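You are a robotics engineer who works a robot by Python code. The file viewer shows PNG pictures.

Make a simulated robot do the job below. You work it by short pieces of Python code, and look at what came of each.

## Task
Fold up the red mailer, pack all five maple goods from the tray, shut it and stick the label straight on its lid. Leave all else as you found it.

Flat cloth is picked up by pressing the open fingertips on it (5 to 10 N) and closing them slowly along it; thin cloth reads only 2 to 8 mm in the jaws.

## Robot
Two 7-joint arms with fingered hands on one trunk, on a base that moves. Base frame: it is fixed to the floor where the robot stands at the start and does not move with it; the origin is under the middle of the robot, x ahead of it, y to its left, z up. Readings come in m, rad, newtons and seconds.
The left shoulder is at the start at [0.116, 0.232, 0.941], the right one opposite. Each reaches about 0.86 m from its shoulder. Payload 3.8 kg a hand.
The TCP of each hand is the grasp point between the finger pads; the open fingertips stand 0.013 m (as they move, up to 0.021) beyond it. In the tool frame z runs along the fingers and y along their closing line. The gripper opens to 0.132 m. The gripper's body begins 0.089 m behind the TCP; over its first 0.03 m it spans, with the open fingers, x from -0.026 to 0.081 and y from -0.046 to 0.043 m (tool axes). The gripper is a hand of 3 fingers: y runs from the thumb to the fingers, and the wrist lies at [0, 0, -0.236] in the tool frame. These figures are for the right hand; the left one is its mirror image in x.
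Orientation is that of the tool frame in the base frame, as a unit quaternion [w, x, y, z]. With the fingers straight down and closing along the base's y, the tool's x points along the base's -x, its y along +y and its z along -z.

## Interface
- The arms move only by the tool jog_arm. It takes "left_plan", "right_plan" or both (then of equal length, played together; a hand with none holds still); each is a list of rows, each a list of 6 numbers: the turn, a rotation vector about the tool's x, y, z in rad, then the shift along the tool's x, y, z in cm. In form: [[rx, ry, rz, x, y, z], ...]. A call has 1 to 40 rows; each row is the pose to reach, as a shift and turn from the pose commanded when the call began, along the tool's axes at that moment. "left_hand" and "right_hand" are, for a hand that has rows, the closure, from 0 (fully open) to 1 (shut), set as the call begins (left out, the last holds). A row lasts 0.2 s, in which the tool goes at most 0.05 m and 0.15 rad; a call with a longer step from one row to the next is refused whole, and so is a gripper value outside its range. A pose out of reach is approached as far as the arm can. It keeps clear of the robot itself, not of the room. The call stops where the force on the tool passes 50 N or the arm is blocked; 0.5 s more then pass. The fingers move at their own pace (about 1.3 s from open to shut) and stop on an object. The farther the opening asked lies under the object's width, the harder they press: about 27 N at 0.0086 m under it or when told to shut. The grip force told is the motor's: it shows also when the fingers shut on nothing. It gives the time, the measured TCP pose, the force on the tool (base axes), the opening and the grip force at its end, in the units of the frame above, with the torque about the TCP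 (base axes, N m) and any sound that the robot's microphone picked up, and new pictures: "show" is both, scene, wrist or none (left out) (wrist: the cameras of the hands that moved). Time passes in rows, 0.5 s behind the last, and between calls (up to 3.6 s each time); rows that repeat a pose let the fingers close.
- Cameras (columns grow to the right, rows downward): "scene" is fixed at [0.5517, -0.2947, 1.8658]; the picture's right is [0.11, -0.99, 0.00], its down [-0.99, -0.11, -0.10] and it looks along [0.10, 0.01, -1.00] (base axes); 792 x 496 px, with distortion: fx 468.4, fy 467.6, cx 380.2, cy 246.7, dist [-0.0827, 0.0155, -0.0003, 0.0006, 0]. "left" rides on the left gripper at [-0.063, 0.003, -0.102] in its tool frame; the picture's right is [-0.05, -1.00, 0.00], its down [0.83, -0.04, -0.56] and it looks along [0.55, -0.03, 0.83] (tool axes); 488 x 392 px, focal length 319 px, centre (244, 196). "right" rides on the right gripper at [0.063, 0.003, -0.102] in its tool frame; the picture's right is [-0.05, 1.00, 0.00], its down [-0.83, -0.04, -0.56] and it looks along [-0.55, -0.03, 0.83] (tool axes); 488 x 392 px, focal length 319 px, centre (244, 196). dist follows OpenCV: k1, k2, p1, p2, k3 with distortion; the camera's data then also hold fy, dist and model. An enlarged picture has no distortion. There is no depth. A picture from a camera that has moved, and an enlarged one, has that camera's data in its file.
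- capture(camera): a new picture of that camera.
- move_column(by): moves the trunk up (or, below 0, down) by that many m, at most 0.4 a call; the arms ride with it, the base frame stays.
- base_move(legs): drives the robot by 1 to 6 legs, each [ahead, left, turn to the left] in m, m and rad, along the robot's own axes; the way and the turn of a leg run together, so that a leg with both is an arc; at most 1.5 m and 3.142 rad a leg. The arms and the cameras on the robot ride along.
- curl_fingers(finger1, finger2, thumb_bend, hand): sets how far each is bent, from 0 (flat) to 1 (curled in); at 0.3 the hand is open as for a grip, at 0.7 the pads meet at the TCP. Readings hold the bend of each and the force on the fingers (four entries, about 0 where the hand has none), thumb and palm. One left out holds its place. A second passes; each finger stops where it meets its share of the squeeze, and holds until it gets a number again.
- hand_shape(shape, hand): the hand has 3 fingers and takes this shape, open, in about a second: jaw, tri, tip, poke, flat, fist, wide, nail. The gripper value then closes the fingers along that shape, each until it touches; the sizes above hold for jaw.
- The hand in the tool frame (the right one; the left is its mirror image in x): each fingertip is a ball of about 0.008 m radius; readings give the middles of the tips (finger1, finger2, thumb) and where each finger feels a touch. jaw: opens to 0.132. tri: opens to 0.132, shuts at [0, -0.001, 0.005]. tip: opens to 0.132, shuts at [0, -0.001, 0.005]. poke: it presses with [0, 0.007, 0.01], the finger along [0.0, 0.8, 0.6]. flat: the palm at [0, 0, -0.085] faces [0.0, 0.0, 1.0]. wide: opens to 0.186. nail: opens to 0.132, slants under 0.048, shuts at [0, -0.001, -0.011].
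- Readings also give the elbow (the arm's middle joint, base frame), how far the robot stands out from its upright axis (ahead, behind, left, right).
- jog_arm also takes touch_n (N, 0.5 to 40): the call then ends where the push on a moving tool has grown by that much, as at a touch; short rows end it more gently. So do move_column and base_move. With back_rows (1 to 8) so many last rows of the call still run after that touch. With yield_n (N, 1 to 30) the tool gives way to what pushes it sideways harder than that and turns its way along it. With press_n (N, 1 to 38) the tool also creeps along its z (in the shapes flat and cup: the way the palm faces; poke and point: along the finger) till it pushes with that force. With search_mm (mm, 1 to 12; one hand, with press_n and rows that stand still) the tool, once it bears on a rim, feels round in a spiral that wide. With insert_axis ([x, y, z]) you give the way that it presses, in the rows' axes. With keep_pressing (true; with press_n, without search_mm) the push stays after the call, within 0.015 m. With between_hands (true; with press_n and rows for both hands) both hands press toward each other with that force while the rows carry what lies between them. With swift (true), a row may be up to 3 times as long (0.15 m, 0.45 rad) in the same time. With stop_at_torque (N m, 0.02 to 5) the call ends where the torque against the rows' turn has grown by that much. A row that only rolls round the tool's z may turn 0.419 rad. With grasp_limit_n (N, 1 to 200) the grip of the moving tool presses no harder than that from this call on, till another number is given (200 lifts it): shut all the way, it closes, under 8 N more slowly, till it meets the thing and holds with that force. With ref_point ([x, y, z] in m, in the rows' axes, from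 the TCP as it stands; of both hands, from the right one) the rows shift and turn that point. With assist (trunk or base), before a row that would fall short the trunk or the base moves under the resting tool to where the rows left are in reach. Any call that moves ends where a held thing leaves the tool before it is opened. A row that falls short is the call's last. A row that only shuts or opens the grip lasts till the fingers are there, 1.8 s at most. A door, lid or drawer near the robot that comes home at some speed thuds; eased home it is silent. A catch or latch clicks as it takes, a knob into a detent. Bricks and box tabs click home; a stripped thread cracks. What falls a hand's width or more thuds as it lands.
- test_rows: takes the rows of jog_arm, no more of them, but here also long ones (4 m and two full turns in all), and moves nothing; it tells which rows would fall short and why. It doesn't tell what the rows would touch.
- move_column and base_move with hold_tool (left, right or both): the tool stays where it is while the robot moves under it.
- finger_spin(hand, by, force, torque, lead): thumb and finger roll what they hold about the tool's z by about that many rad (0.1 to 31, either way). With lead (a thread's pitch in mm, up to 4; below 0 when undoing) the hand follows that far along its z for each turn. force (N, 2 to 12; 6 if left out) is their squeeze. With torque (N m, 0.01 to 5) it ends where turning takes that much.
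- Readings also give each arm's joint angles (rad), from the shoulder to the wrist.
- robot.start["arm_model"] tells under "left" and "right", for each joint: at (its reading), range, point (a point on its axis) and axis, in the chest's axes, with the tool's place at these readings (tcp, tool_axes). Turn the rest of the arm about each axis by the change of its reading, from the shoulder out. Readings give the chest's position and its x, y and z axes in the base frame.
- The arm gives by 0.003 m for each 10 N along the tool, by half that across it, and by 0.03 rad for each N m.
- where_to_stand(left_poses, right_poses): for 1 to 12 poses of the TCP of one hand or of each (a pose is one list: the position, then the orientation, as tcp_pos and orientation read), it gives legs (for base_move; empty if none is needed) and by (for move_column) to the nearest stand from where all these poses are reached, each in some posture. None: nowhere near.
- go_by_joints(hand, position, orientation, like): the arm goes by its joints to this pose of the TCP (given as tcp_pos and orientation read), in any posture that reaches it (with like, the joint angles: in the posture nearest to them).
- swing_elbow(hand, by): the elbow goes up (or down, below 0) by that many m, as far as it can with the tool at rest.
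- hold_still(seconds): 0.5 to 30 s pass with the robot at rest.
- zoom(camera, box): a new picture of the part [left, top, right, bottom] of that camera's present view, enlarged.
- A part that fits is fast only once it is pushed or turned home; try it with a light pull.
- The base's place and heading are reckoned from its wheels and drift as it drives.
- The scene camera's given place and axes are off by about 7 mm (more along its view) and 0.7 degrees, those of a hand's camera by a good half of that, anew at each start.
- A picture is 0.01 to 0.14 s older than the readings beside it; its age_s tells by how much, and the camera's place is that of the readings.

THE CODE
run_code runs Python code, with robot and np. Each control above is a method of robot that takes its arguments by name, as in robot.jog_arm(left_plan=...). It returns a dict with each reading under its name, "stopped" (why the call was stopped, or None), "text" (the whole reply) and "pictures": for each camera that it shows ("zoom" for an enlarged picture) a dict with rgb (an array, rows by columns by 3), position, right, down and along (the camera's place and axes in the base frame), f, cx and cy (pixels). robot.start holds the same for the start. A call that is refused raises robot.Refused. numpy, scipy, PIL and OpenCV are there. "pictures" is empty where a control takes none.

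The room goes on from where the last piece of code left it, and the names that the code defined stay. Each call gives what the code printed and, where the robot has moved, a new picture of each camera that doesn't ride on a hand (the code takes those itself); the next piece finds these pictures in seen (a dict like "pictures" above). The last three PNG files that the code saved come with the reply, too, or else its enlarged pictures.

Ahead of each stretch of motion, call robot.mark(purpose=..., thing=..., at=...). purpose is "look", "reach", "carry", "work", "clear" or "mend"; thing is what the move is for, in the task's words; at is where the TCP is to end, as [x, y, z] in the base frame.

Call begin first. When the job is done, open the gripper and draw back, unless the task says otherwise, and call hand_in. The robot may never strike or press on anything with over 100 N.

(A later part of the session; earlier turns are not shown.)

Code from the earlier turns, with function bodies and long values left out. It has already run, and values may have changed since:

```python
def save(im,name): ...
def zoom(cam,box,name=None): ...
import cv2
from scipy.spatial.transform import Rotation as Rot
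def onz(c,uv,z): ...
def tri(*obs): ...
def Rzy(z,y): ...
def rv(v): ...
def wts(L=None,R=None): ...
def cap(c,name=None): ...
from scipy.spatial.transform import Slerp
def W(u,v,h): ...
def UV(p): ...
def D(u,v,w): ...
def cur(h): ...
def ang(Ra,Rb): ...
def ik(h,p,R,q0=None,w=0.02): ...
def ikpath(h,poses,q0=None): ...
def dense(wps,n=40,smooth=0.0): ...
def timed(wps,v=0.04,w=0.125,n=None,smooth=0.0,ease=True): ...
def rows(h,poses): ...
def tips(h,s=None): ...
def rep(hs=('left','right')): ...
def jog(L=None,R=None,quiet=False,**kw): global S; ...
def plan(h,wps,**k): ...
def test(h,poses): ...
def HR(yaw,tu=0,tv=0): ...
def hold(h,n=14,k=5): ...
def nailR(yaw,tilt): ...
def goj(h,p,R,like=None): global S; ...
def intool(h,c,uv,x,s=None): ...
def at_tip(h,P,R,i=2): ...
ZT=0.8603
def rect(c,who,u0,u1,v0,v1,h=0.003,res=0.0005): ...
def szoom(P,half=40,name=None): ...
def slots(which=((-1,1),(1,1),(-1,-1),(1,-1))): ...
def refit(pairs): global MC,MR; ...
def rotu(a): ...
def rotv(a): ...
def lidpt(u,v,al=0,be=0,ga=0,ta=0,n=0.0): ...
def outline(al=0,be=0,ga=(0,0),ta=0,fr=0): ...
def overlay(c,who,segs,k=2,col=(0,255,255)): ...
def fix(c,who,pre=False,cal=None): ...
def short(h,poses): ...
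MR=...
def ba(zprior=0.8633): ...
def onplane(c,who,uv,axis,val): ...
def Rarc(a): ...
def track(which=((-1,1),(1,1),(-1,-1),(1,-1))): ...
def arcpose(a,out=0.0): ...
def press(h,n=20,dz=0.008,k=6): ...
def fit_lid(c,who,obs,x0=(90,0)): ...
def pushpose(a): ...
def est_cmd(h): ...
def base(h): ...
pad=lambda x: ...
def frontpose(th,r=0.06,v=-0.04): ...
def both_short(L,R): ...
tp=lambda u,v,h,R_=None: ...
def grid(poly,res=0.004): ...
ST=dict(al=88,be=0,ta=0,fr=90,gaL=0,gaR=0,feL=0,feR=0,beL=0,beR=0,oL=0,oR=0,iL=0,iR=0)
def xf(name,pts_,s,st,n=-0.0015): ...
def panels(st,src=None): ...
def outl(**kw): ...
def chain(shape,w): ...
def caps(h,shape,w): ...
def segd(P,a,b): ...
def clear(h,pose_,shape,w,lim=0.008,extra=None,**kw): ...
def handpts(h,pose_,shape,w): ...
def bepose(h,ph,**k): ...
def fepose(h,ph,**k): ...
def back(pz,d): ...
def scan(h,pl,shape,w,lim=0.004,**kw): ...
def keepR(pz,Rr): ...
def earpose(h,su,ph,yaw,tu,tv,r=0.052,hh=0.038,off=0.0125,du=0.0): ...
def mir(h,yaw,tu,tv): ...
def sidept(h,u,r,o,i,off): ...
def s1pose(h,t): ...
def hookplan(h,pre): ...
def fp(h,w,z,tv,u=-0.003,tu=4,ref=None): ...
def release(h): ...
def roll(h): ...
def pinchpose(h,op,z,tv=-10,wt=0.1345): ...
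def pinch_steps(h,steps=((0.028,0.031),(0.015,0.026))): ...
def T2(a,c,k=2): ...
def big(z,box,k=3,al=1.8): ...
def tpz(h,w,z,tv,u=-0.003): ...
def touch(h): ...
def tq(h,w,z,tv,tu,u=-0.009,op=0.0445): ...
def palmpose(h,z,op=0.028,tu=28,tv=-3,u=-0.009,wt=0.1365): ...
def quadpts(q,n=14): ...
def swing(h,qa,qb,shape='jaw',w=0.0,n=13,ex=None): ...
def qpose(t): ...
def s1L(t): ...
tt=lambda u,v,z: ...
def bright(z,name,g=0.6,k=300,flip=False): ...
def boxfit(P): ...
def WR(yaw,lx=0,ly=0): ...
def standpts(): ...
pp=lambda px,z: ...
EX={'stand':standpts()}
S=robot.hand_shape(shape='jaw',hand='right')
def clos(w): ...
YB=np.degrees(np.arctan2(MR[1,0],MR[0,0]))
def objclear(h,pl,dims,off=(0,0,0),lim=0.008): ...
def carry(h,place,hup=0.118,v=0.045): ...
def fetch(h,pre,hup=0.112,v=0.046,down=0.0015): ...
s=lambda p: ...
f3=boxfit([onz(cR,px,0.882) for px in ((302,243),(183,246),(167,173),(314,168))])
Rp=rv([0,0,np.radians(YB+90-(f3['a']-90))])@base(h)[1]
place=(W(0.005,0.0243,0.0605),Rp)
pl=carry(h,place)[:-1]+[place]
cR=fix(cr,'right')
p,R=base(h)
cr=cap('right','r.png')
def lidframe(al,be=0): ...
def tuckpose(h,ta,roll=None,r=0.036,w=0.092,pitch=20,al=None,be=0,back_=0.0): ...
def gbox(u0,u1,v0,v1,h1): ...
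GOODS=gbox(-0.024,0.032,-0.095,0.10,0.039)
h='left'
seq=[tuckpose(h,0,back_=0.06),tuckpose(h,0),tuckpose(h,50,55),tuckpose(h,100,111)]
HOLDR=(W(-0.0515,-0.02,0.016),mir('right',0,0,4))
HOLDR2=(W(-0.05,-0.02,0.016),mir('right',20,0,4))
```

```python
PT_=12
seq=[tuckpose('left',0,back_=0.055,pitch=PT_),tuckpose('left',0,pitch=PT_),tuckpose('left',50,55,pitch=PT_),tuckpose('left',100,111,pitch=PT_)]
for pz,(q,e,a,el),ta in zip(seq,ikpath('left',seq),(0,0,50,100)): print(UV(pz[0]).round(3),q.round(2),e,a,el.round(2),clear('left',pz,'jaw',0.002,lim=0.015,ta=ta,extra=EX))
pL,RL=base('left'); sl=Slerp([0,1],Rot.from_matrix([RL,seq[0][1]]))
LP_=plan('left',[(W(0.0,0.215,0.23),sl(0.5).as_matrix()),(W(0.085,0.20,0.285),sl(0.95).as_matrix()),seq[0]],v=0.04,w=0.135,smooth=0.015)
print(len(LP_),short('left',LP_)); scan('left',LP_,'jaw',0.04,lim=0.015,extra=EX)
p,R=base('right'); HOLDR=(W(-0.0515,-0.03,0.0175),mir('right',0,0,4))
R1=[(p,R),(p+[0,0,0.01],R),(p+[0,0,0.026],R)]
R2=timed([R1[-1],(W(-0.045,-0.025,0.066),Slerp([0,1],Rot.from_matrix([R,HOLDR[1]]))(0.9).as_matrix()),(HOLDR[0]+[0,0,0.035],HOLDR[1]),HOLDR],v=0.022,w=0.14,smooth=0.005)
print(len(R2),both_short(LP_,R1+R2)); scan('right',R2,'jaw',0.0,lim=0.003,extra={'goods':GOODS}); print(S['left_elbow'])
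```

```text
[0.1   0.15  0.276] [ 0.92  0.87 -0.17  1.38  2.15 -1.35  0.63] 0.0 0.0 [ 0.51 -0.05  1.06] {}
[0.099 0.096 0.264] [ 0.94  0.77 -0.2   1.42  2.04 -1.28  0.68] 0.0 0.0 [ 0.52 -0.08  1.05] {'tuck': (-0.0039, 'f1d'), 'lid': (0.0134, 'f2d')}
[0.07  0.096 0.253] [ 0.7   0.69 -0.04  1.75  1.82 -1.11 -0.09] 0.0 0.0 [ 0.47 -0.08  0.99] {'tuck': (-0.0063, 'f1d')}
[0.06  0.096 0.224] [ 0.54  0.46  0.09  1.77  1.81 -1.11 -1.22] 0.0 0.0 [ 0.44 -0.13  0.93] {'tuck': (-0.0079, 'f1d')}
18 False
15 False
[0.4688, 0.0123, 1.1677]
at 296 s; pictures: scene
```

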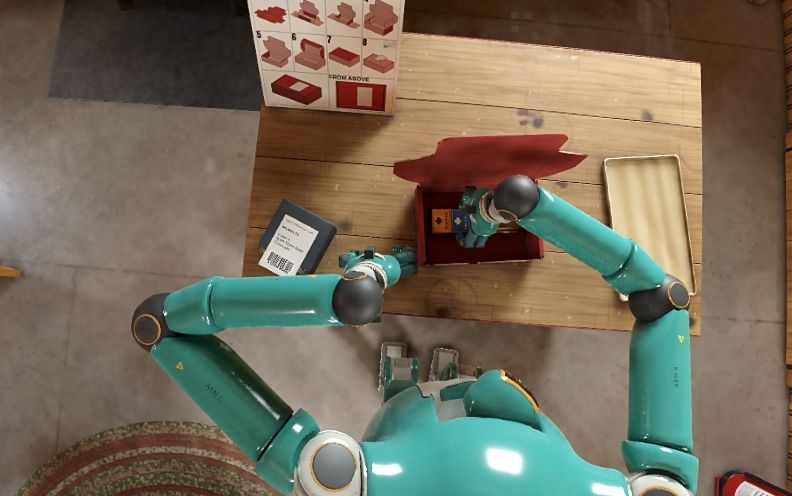

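```python
robot.mark(purpose='reach',thing='tuck flap of the lid (right hand holds the mailer down)',at=seq[1][0].tolist())
S=robot.hand_shape(shape='jaw',hand='left')
jog(L=LP_[:3],R=R1,left_hand=clos(0.04),right_hand=clos(0.062),quiet=True); print(S['stopped'],S['right_grip_width'])
if not S['stopped']:
    jog(L=LP_[3:],R=R2,right_hand=1.0,grasp_limit_n=200); print(S['left_elbow'])
cl=cap('left','l.png'); cr=cap('right','r.png'); z2=zoom('scene',[350,110,610,285]); save(cv2.resize(overlay(z2,'scene',outl(),k=1),None,fx=1.5,fy=1.5),'z1.png')
```

```text
None 0.0601
t 301.6 stopped None
  > left joints allow a turn about the tool's z of: [3.665, -2.793]
  > right joints allow a turn about the tool's z of: [3.491, -2.618]
left uvh [0.0992 0.1504 0.2748] F [ 0.018 -0.608  0.4  ] T [0.0, -0.01, -0.02] w 0.0393 gf 0.0 ff [0.0, 0.0, 0.0, 0.0, 0.1, 0.1] q [0.977, 1.049, -0.45, 1.386, 2.421, -1.194, 0.49]
    tips [[0.1276, 0.1427, 0.2836], [0.1263, 0.1485, 0.2601], [0.0704, 0.1469, 0.2759]]
right uvh [-0.0531 -0.0282  0.0179] F [ 0.7611  0.4008 -0.7   ] T [0.0, 0.0, -0.01] w 0.0 gf 27.0 ff [0.0, 0.0, 0.0, 0.0, 0.0, 0.0] q [1.218, 0.553, -1.004, 1.74, 1.241, -1.681, -0.398]
    tips [[-0.0648, -0.0264, 0.0143], [-0.0411, -0.028, 0.0145], [-0.0528, -0.0296, 0.0172]]
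[0.495, -0.0197, 1.1069]
at 302 s; pictures: scene, l.png, r.png, z1.png
```

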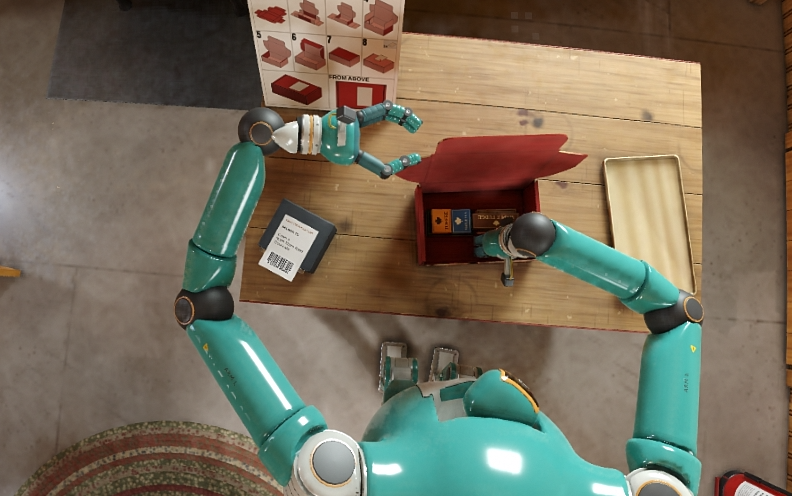

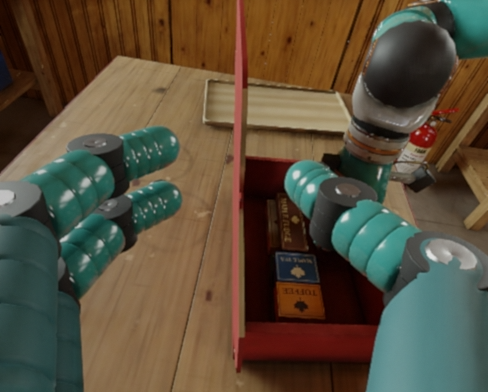

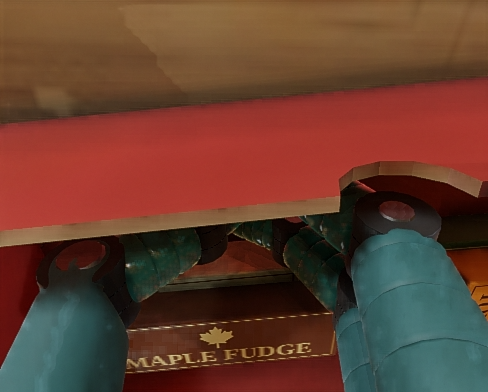

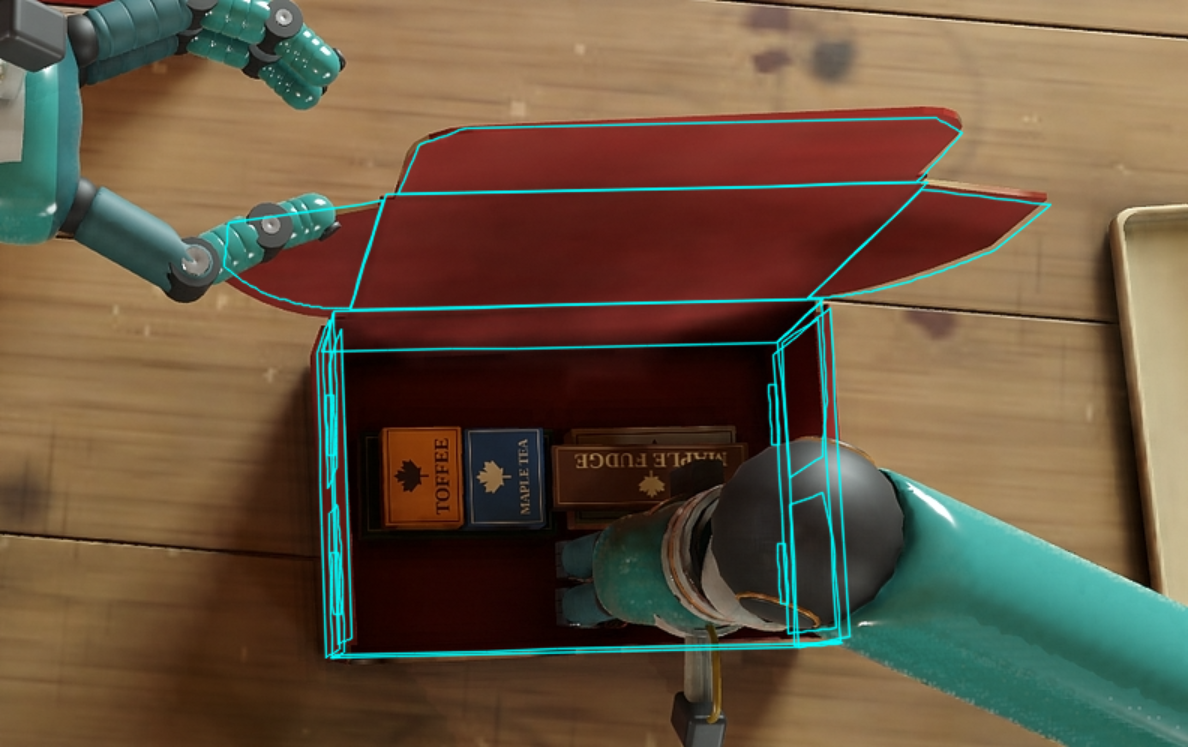

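```python
robot.mark(purpose='work',thing='mailer base (hold it down)',at=HOLDR[0].tolist())
press('right',20,dz=0.007,k=4)
cl=cap('left'); save(overlay(cl,'left',outl(),k=2),'l.png')
zq=zoom('left',[180,170,300,392]); bright(zq,'z1.png',g=0.8,k=280)
zw=zoom('scene',[385,125,465,200]); bright(zw,'z2.png',g=0.8,k=280)
```

```text
t 302.5 stopped None
  > left_mean force: [0.24, -0.41, 0.03]
  > right_mean force: [-0.57, -1.73, 26.3]
  > right joints allow a turn about the tool's z of: [3.491, -2.618]
right uvh [-0.0521 -0.029   0.0123] F [-0.2207 -0.8782 23.6   ] T [-0.05, 0.0, -0.01] w 0.0 gf 26.7 ff [0.0, 0.0, 0.1, 0.0, 0.1, 0.0] q [1.211, 0.55, -1.007, 1.733, 1.229, -1.67, -0.408]
    tips [[-0.0642, -0.0294, 0.0106], [-0.04, -0.0296, 0.0104], [-0.0523, -0.029, 0.0127]]
at 303 s; pictures: scene, l.png, z1.png, z2.png
```

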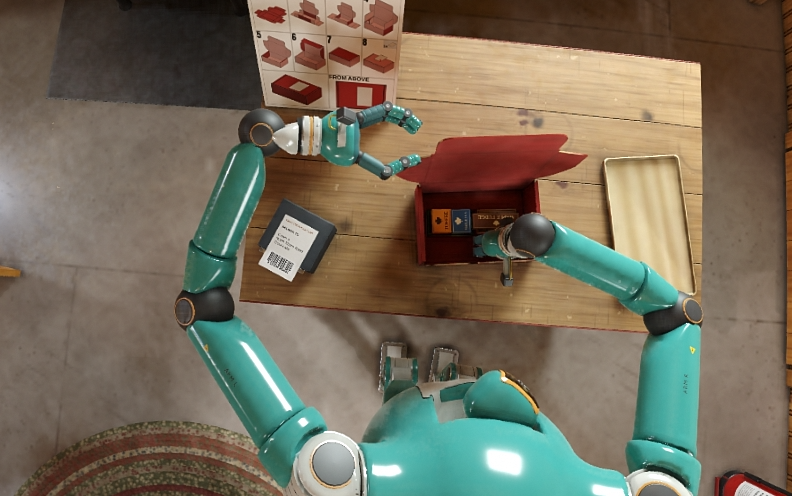

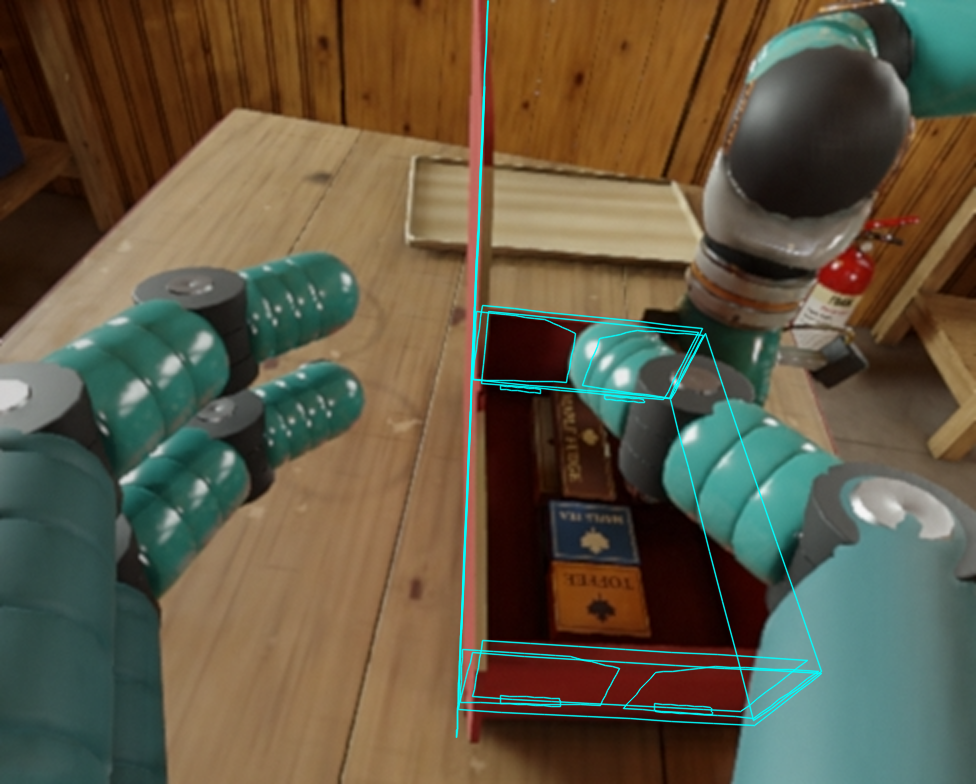

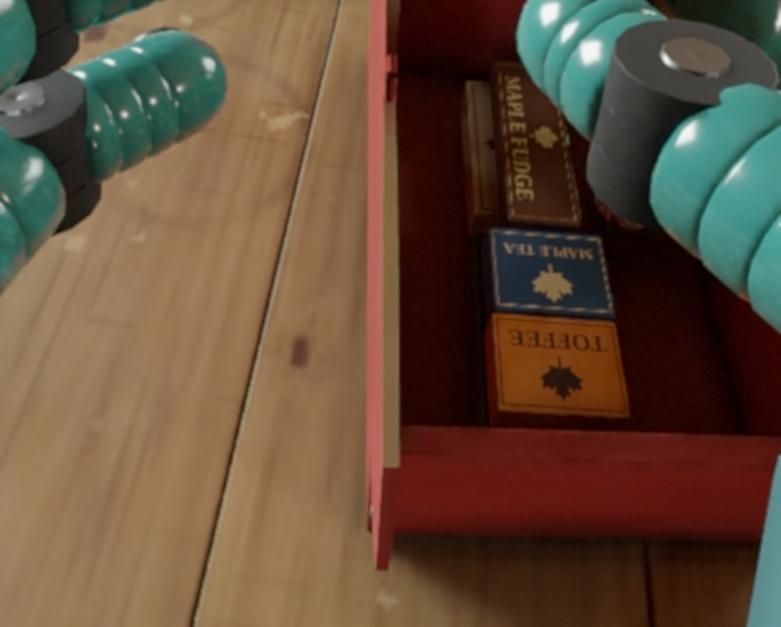

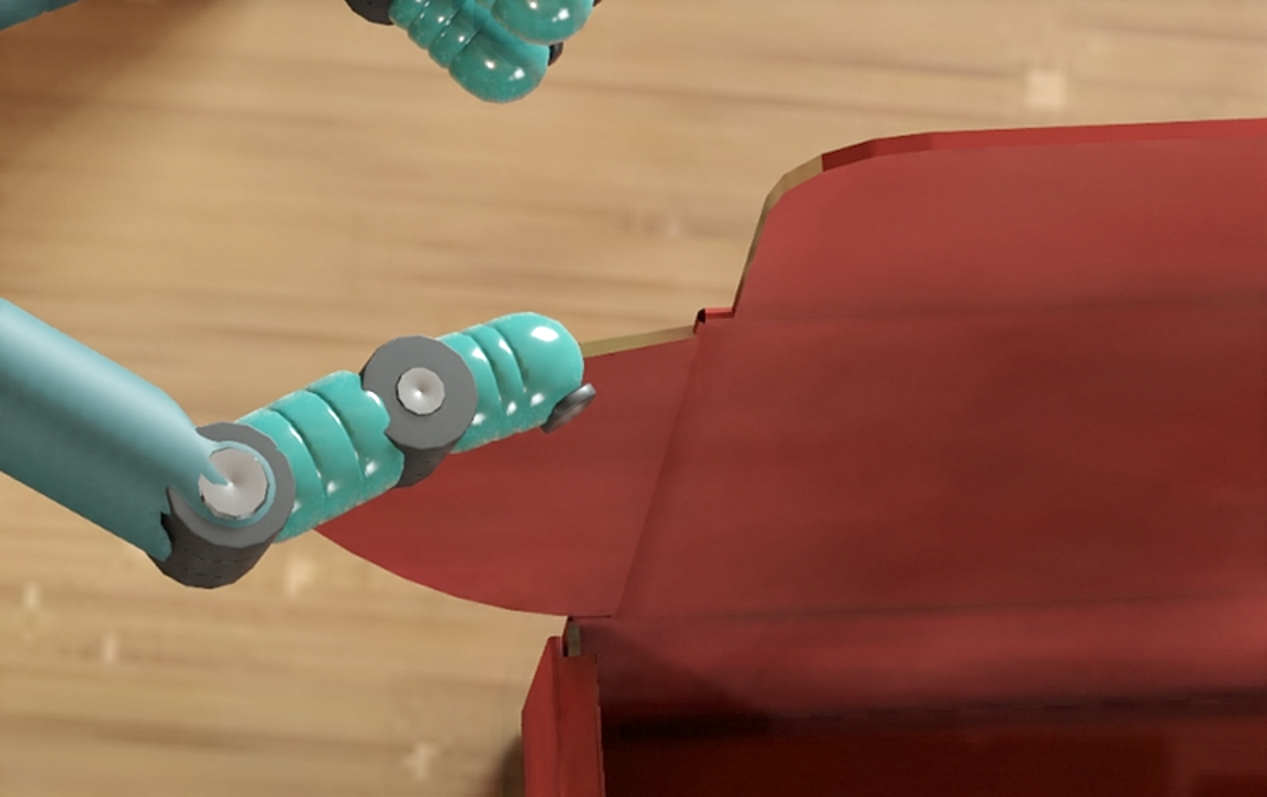

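```python
s=lambda p:(p[0]/1.6,p[1]/1.6)
zr_=zoom('scene',[515,125,595,200]); bright(zr_,'z1.png',g=0.8,k=280)
P,e=tri((fix(zw,'scene'),s((700,313))),(fix(zq,'left'),s((391,70)))); print('lid corner',UV(P),e, lidframe(86))
print('left wall corner',onplane(zw,'scene',s((555,637)),2,0.077))
print('left ridge by hand cam',onplane(zq,'left',s((600,433)),2,0.078),onplane(zq,'left',s((600,536)),2,0.0))
```

```text
lid corner [0.094  0.1143 0.2324] [0.0, 0.0] (array([0.0857, 0.0736]), array([0.0965, 0.2277]), 86)
left wall corner [0.0772 0.1253 0.077 ]
left ridge by hand cam [0.0093 0.1165 0.078 ] [-0.0119  0.1227  0.    ]
at 303 s; pictures: z1.png
```

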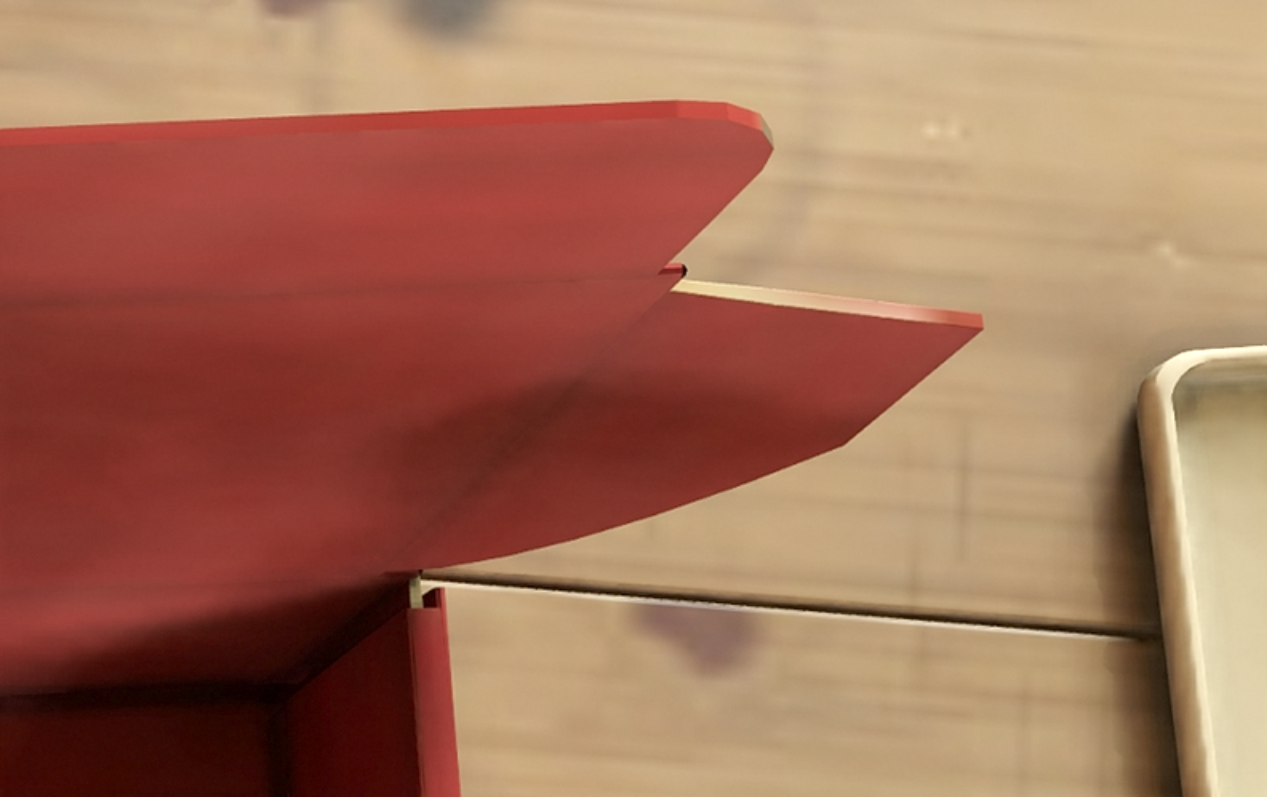

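```python
Pw=P.copy()
refit([((0.0805,0.1228),onplane(zw,'scene',s((555,637)),2,0.077)[:2]),((0.0805,-0.1228),onplane(zr_,'scene',s((441,590)),2,0.077)[:2])])
EX={'stand':standpts()}; print(UV(Pw))
def tpl(ta,roll=None,**k):
    p,R=tuckpose('left',ta,roll,pitch=PT_,**k); return (p+D(0.0005,0,0.002),R)
h='left'; pl=plan(h,[tpl(0)],v=0.025); print(len(pl),short(h,pl))
robot.mark(purpose='reach',thing='tuck flap of the lid',at=pl[-1][0].tolist())
jog(L=pl,left_hand=clos(0.025))
jog(L=[base(h)],left_hand=1.0,grasp_limit_n=200)
if S['left_grip_force']<20: jog(L=[base(h)],left_hand=1.0)
cl=cap('left','l.png'); zw2=zoom('scene',[385,110,485,200],'z1.png')
```

```text
shift [-0.0007 -0.0001] turn 1.18651489354368 res 0.0010060588270676685
MC [ 0.726  -0.4866  0.864 ] yaw 8.953421634852477
[0.0971 0.1124 0.2324]
4 False
t 304.4 stopped None
  > left joints allow a turn about the tool's z of: [3.665, -2.793]
left uvh [0.0965 0.0961 0.2682] F [-0.6502  1.0135  0.6   ] T [0.0, -0.03, -0.03] w 0.0249 gf 0.1 ff [0.0, 0.1, 0.1, 0.0, 0.0, 0.0] q [1.0, 0.983, -0.499, 1.468, 2.337, -1.059, 0.564]
    tips [[0.1176, 0.0881, 0.2783], [0.1168, 0.0936, 0.2533], [0.0753, 0.0923, 0.2687]]
t 305.9 stopped None
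  > left_mean force: [-0.09, -0.04, 0.38]
  > left_touch: [[-0.011, 0.0022, 0.0053], [0.0117, 0.002, 0.0055], [0.0002, -0.0015, 0.0021]]
  > right_mean force: [-0.43, -0.16, 19.0]
  > left joints allow a turn about the tool's z of: [3.665, -2.793]
left uvh [0.0964 0.0941 0.2658] F [ 0.5    -2.6096  0.8   ] T [0.0, -0.03, 0.05] w 0.0 gf 27.0 ff [10.8, 11.0, 0.1, 0.1, 21.7, 0.1] q [1.0, 0.981, -0.499, 1.468, 2.337, -1.058, 0.564]
    tips [[0.1044, 0.0871, 0.2757], [0.1026, 0.0922, 0.2519], [0.0892, 0.0915, 0.2655]]
at 306 s; pictures: scene, l.png, z1.png
```

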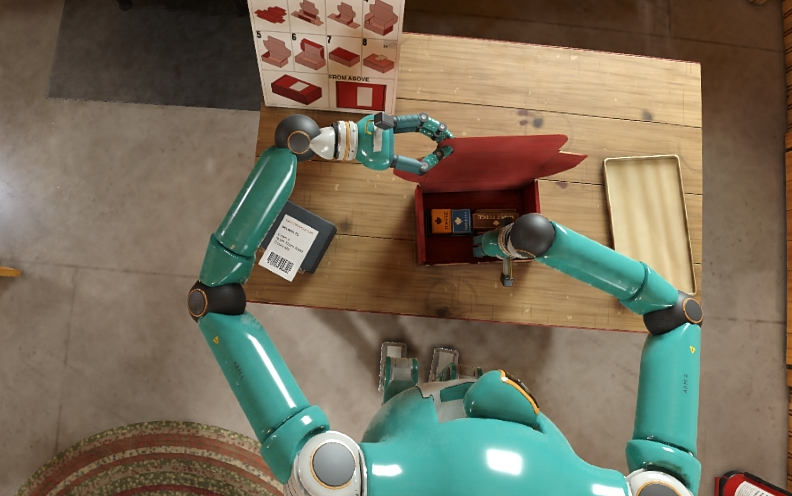

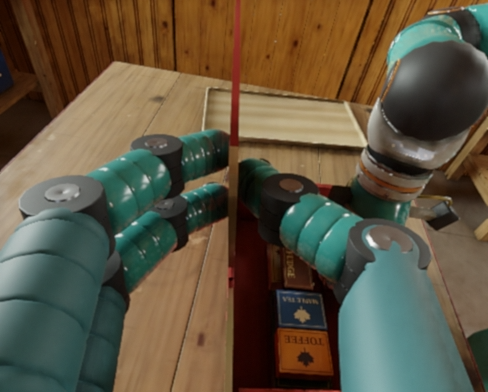

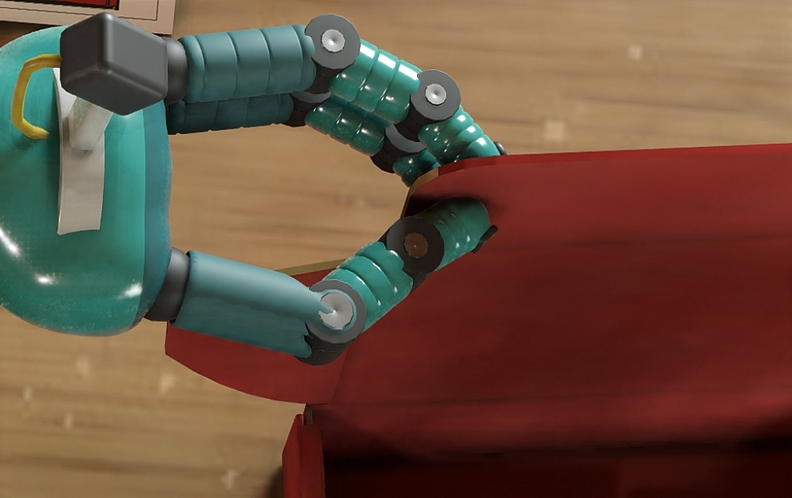

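```python
pA,RA=cur(h); pC,RC=base(h); gcw=np.mean([tips(h)[:2].mean(0),tips(h)[2]],axis=0); Cw=W(0.0942,UV(gcw)[1],0.2305)
axv=-D(0,1,0)
def trow(ta,play):
    R1=rv(axv*np.radians(ta)); R2=rv(axv*np.radians(ta+play)); g2=Cw+R1@(gcw-Cw)
    return (g2+R2@(pA-gcw)+(pC-pA),R2@RC)
pl=plan(h,[trow(t,min(8,t*0.7)) for t in np.linspace(3,55,10)],v=0.02,w=0.1); print(len(pl),short(h,pl))
robot.mark(purpose='work',thing='tuck flap of the lid (fold it)',at=trow(100,9)[0].tolist())
jog(L=pl); print(S['left_elbow']); rep(('right',))
cl=cap('left','l.png'); zw2=zoom('scene',[385,110,605,250]); save(overlay(zw2,'scene',outl(ta=55),k=1),'z1.png')
```

```text
13 False
t 308.9 stopped None
  > left_touch: [[-0.0132, 0.0066, 0.0056], [0.0099, -0.0005, 0.0043], [0.0015, -0.0005, 0.0044]]
  > left joints allow a turn about the tool's z of: [2.793, -3.84]
left uvh [0.0655 0.0945 0.2567] F [-1.4283 -3.9255  3.6   ] T [-0.1, 0.16, 0.02] w 0.0 gf 26.9 ff [19.3, 8.5, 0.0, 0.1, 26.3, 0.0] q [0.695, 0.923, -0.262, 1.812, 2.054, -0.805, -0.304]
    tips [[0.0618, 0.0861, 0.2717], [0.0783, 0.0926, 0.2547], [0.0625, 0.0918, 0.2501]]
[0.4566, -0.0223, 1.0329]
t 308.9 stopped None
  > left_touch: [[-0.0132, 0.0066, 0.0056], [0.0099, -0.0005, 0.0043], [0.0015, -0.0005, 0.0044]]
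  > left joints allow a turn about the tool's z of: [2.793, -3.84]
right uvh [-0.0519 -0.0277  0.0123] F [ 1.18    0.4215 19.6   ] T [-0.05, 0.01, -0.01] w 0.0 gf 27.3 ff [0.0, 0.0, 0.1, 0.0, 0.1, 0.0] q [1.21, 0.55, -1.009, 1.733, 1.227, -1.667, -0.408]
    tips [[-0.064, -0.0278, 0.0106], [-0.0398, -0.0285, 0.0104], [-0.0521, -0.0277, 0.0127]]
at 309 s; pictures: scene, l.png, z1.png
```

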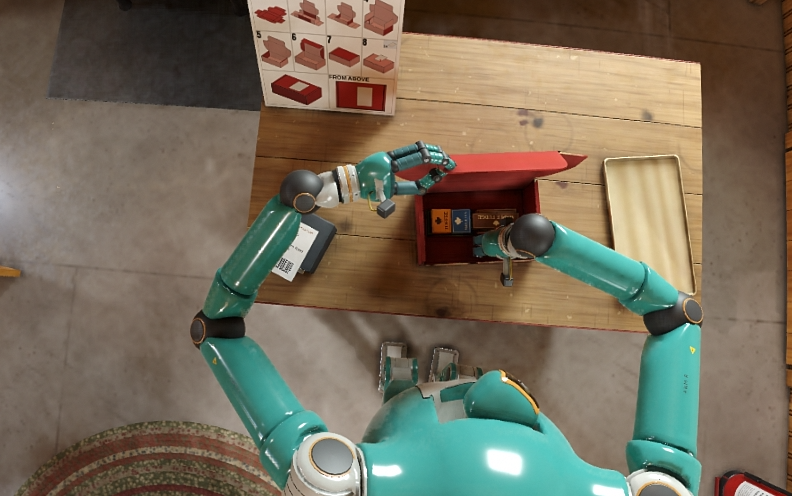

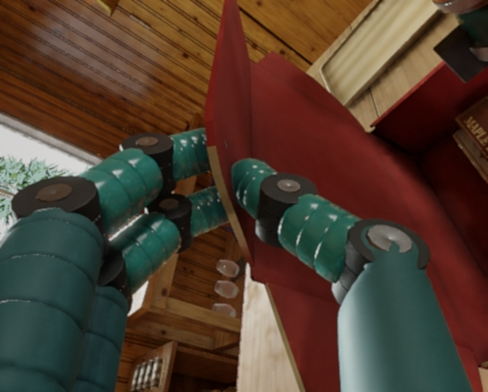

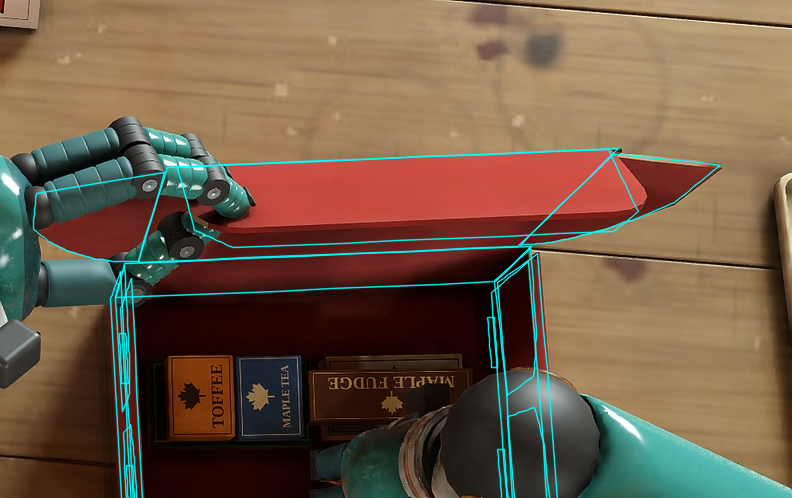

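```python
endp=trow(100,19)
print(clear('left',endp,'jaw',0.002,lim=0.02,ta=100), ik('left',*endp)[3])
S=robot.swing_elbow(hand='left',by=0.06); print(S['left_elbow'],S['left_joint angles'],S['stopped'],S['left_ft_force'])
pl=plan(h,[trow(t,min(19,14+(t-52)*0.25)) for t in np.linspace(55,100,10)],v=0.02,w=0.1); print(len(pl),short(h,pl))
jog(L=pl); print(S['left_elbow'])
cl=cap('left','l.png'); zw2=zoom('scene',[385,110,605,250]); save(overlay(zw2,'scene',outl(ta=100),k=1),'z1.png')
```

```text
{'tuck': (-0.0068, 'f1d'), 'lid': (0.016, 'thm'), 'dustL': (0.0108, 'thp')} [ 0.4293 -0.0887  0.9442]
[0.4563, 0.0065, 1.0889] [0.796, 1.126, -0.522, 1.817, 2.386, -0.614, -0.525] None [-0.5, -3.6, 3.0]
11 False
t 312.5 stopped None
  > left_touch: [[-0.0126, 0.0069, 0.0053], [0.009, -0.0021, 0.0044], [0.0022, -0.0006, 0.004]]
  > left joints allow a turn about the tool's z of: [1.571, -5.061]
left uvh [0.0603 0.0949 0.2247] F [-2.0785 -2.912   0.    ] T [-0.13, 0.39, -0.05] w 0.0 gf 27.0 ff [22.1, 5.5, 0.0, 0.1, 32.9, 0.1] q [0.548, 0.787, -0.223, 1.78, 2.213, -0.754, -1.559]
    tips [[0.0459, 0.0864, 0.2302], [0.0701, 0.093, 0.2335], [0.0638, 0.0911, 0.2185]]
[0.4315, -0.0446, 0.9772]
at 312 s; pictures: scene, l.png, z1.png
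```

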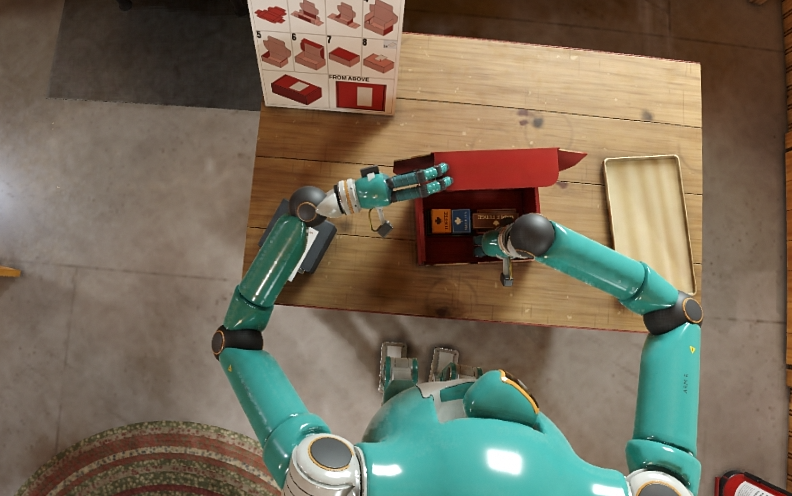

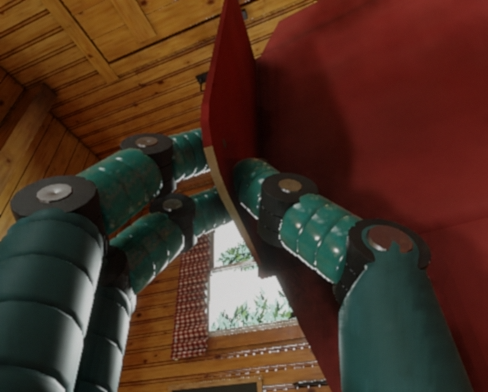

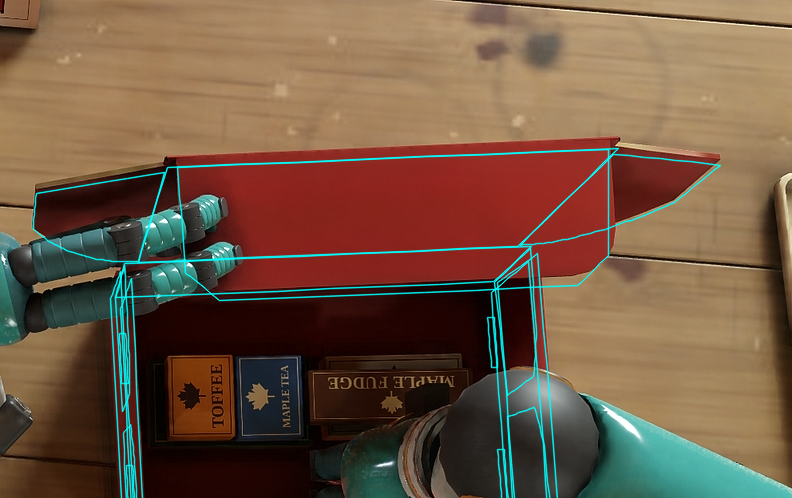

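```python
ST.update(ta=65,al=85.5)
def flappose(h,ga,hh=0.120,extra=0.0,tv=60,ul=None):
    s=1 if h=='left' else -1; t=np.radians(ga); d=np.array([-np.sin(t),np.cos(t)]); n=np.array([np.cos(t),np.sin(t)])
    rc=np.interp(ga,[0,70,110],[0.041,0.038,0.050]); u0=0.0807+(hh-0.0015)/np.tan(np.radians(ST['al'])) if ul is None else ul
    c=np.array([u0,0.112])+rc*d+(0.0105+0.012*abs(np.cos(t))+extra)*n
    Rr=mir(h,0,0,tv); return (W(c[0],s*c[1],hh)-Rr@np.array([0,-0.002,0.001]),Rr)
r1=trow(82,14); r2=trow(74,14); r2=(r2[0]-r2[1][:,2]*0.04,r2[1])
p1=plan(h,[r1,r2],v=0.025,w=0.13)
f0=flappose(h,0,extra=0.006)
p2=timed([p1[-1],(W(0.075,0.20,0.225),Slerp([0,1],Rot.from_matrix([r2[1],f0[1]]))(0.4).as_matrix()),(W(0.122,0.205,0.16),f0[1]),f0],v=0.035,smooth=0.012)
p3=timed([f0]+[flappose(h,x) for x in np.linspace(0,138,16)],v=0.016)
print(len(p1),len(p2),len(p3),short(h,p1+p2+p3)); scan(h,p1[2:],'jaw',0.025,lim=0.005,extra=EX); print('--'); scan(h,p2,'jaw',0.0,lim=0.006,extra=EX)
RH=handpts('right',cur('right'),'jaw',0.0)
for x in (0,30,60,90,115,138): print(x,clear(h,flappose(h,x),'jaw',0.0,lim=0.008,extra=dict(EX,rh=RH),gaL=x))
print([ (q.round(2),el.round(2)) for q,e,a,el in ikpath(h,[p1[-1],f0,p3[-1]])])
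```

```text
6 8 9 False
 row 0 {'tuck': (-0.0081, 'f1d')}
 row 1 {'tuck': (-0.0096, 'f1d')}
 row 2 {'tuck': (0.0047, 'f1d')}
--
 row 6 {'dustL': (-0.0002, 'f1m')}
 row 7 {'dustL': (-0.0032, 'f1p')}
0 {'dustL': (-0.0091, 'f1p')}
30 {'dustL': (-0.0049, 'f1d')}
60 {'dustL': (-0.0069, 'f1d')}
90 {'dustL': (-0.0076, 'f2d')}
115 {'dustL': (-0.0068, 'f2d')}
138 {'dustL': (-0.0054, 'f2d')}
[(array([ 0.53,  0.95, -0.17,  1.84,  2.21, -0.78, -0.91]), array([ 0.42, -0.01,  1.02])), (array([ 0.89,  0.9 , -0.44,  1.31,  1.99, -1.27, -1.14]), array([ 0.5 , -0.04,  1.06])), (array([ 0.77,  0.91, -0.46,  1.72,  1.85, -1.08, -0.86]), array([ 0.48, -0.04,  1.04]))]
at 312 s; pictures: scene
```

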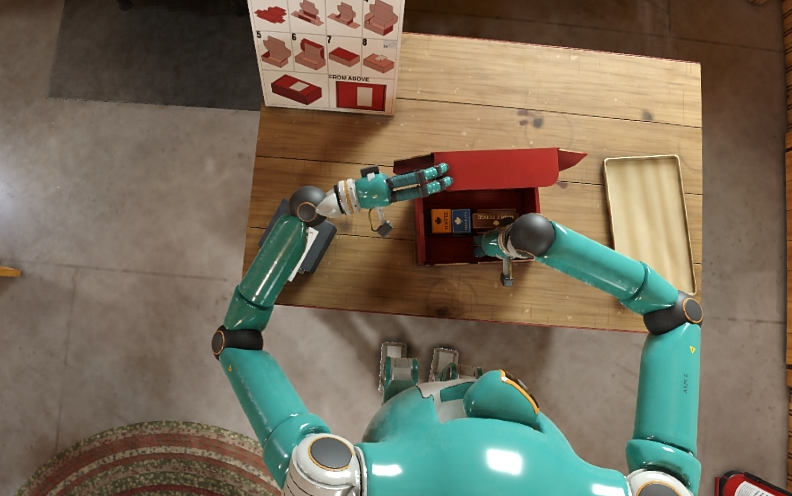

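```python
def flappose(h,ga,hh=0.120,extra=0.0,tv=60,ul=None):
    s=1 if h=='left' else -1; t=np.radians(ga); d=np.array([-np.sin(t),np.cos(t)]); n=np.array([np.cos(t),np.sin(t)])
    rc=np.interp(ga,[0,70,110],[0.041,0.038,0.050]); u0=0.0807+(hh-0.0015)/np.tan(np.radians(ST['al'])) if ul is None else ul
    c=np.array([u0,0.112])+rc*d+(0.0105+0.012*abs(np.cos(t))+extra)*n
    Rr=mir(h,0,np.interp(ga,[0,50],[-15,0]),tv); return (W(c[0],s*c[1],hh)-Rr@np.array([0,-0.001,0.002]),Rr)
f0=flappose(h,0,extra=0.009)
p2=timed([p1[-1],(W(0.078,0.205,0.225),Slerp([0,1],Rot.from_matrix([r2[1],f0[1]]))(0.4).as_matrix()),(W(0.128,0.205,0.16),f0[1]),f0],v=0.035,smooth=0.012)
print(short(h,p1+p2)); scan(h,p2,'jaw',0.0,lim=0.006,extra=EX)
robot.mark(purpose='reach',thing='left dust flap of the lid',at=f0[0].tolist())
jog(L=p1,left_hand=clos(0.025)); print(S['left_elbow'])
if not S['stopped']: jog(L=p2,left_hand=1.0); print(S['left_elbow'])
cl=cap('left'); save(overlay(cl,'left',outl(),k=2),'l.png'); zw2=zoom('scene',[385,110,605,250]); save(overlay(zw2,'scene',outl(),k=1),'z1.png')
```

```text
False
t 314.0 stopped None
  > left joints allow a turn about the tool's z of: [2.269, -4.363]
left uvh [0.0535 0.136  0.2452] F [ 0.546  -0.3897  0.9   ] T [-0.02, 0.0, 0.02] w 0.0251 gf 0.0 ff [0.0, 0.0, 0.0, 0.1, 0.0, 0.0] q [0.552, 1.051, -0.267, 1.857, 2.351, -0.695, -1.005]
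    tips [[0.0453, 0.129, 0.267], [0.0685, 0.1337, 0.2634], [0.0518, 0.132, 0.2244]]
[0.4142, 0.0073, 1.0406]
t 316.2 stopped None
  > left joints allow a turn about the tool's z of: [1.92, -4.538]
left uvh [0.1198 0.151  0.1239] F [ 0.4682 -0.8836  0.1   ] T [-0.01, -0.01, 0.03] w 0.0001 gf 26.9 ff [0.0, 0.0, 0.1, 0.0, 0.1, 0.0] q [1.019, 0.883, -0.583, 1.115, 2.124, -1.398, -1.187]
    tips [[0.1071, 0.148, 0.1244], [0.1313, 0.1459, 0.1217], [0.1189, 0.1506, 0.123]]
[0.5239, -0.0611, 1.081]
at 316 s; pictures: scene, l.png, z1.png
```

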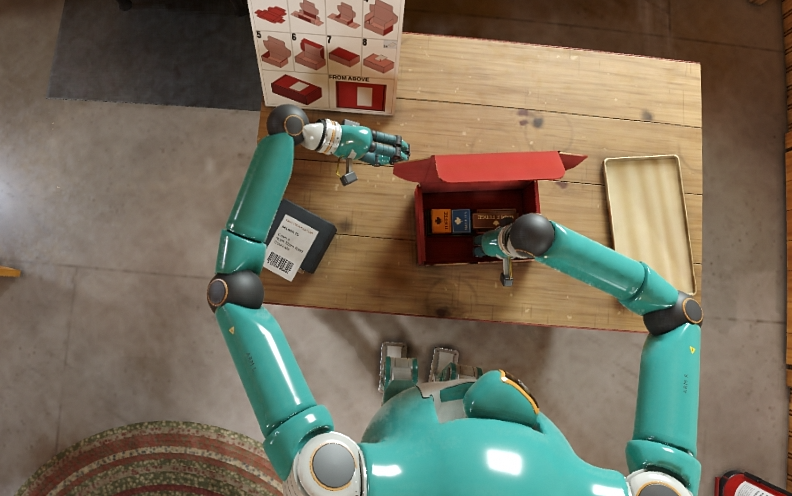

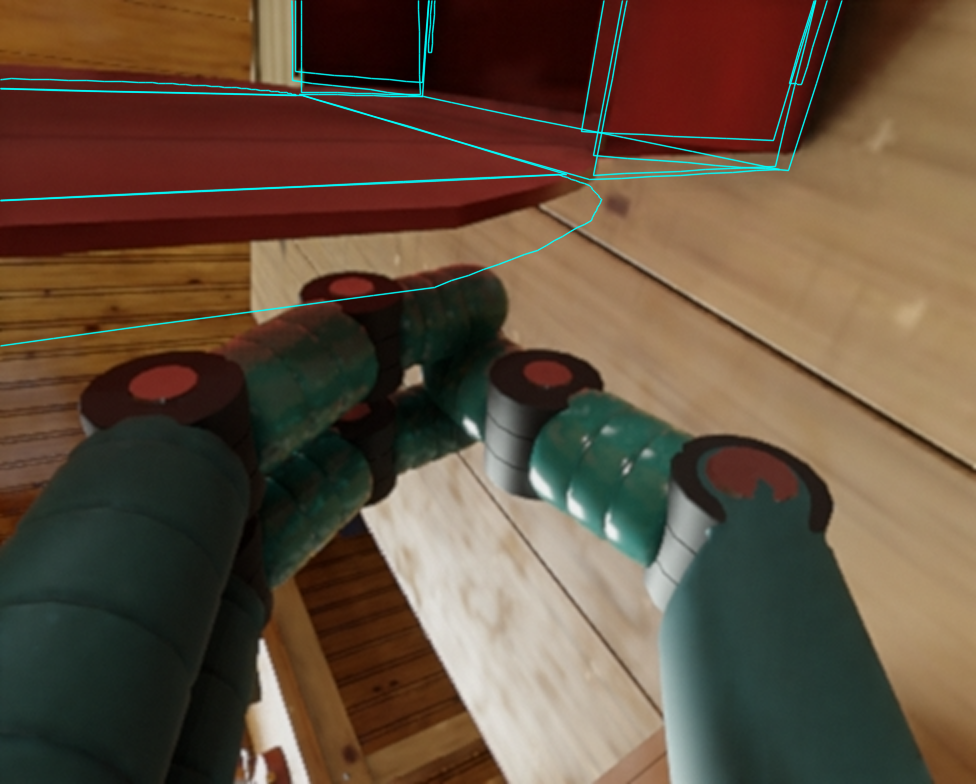

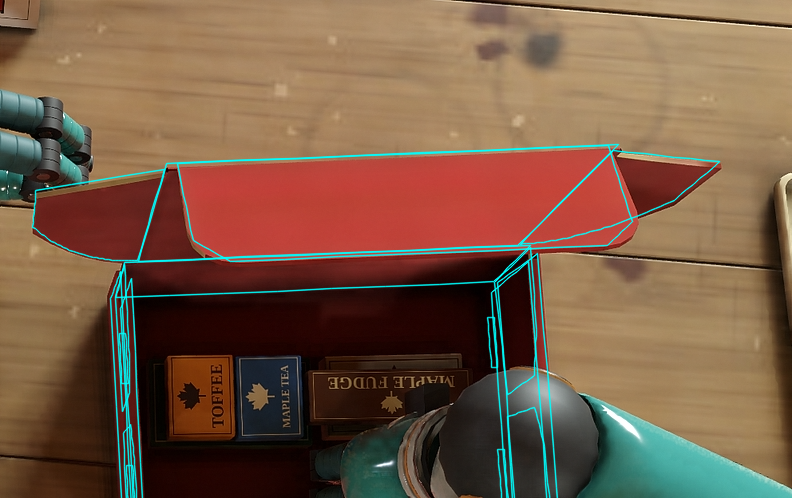

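```python
UL=0.0807+0.1185/np.tan(np.radians(ST['al']))-0.003
p3=plan(h,[flappose(h,x,ul=UL) for x in np.linspace(0,136,16)],v=0.014)
robot.mark(purpose='work',thing='left dust flap of the lid (fold it)',at=p3[-1][0].tolist())
jog(L=p3); print(S['left_elbow']); rep(('right',))
cl=cap('left'); save(overlay(cl,'left',outl(gaL=133),k=2),'l.png'); zw2=zoom('scene',[385,110,605,250]); save(overlay(zw2,'scene',outl(gaL=133),k=1),'z1.png')
```

```text
t 318.8 stopped None
  > left joints allow a turn about the tool's z of: [2.094, -4.538]
left uvh [0.0361 0.0916 0.1226] F [-0.8951  2.6719  0.4   ] T [0.0, 0.0, 0.05] w 0.0001 gf 27.1 ff [0.0, 0.0, 0.1, 0.0, 0.0, 0.0] q [0.822, 1.023, -0.604, 1.747, 1.969, -0.953, -0.899]
    tips [[0.0238, 0.089, 0.1212], [0.0481, 0.0903, 0.1212], [0.0354, 0.0911, 0.1216]]
[0.4739, -0.0159, 1.0666]
t 318.8 stopped None
  > left joints allow a turn about the tool's z of: [2.094, -4.538]
right uvh [-0.0518 -0.0276  0.0123] F [ 0.6603 -0.3065 20.    ] T [-0.05, -0.01, -0.02] w 0.0 gf 27.1 ff [0.0, 0.0, 0.0, 0.0, 0.1, 0.1] q [1.211, 0.55, -1.009, 1.733, 1.227, -1.669, -0.407]
    tips [[-0.0639, -0.0277, 0.0106], [-0.0397, -0.0285, 0.0105], [-0.052, -0.0276, 0.0127]]
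at 319 s; pictures: scene, l.png, z1.png
```

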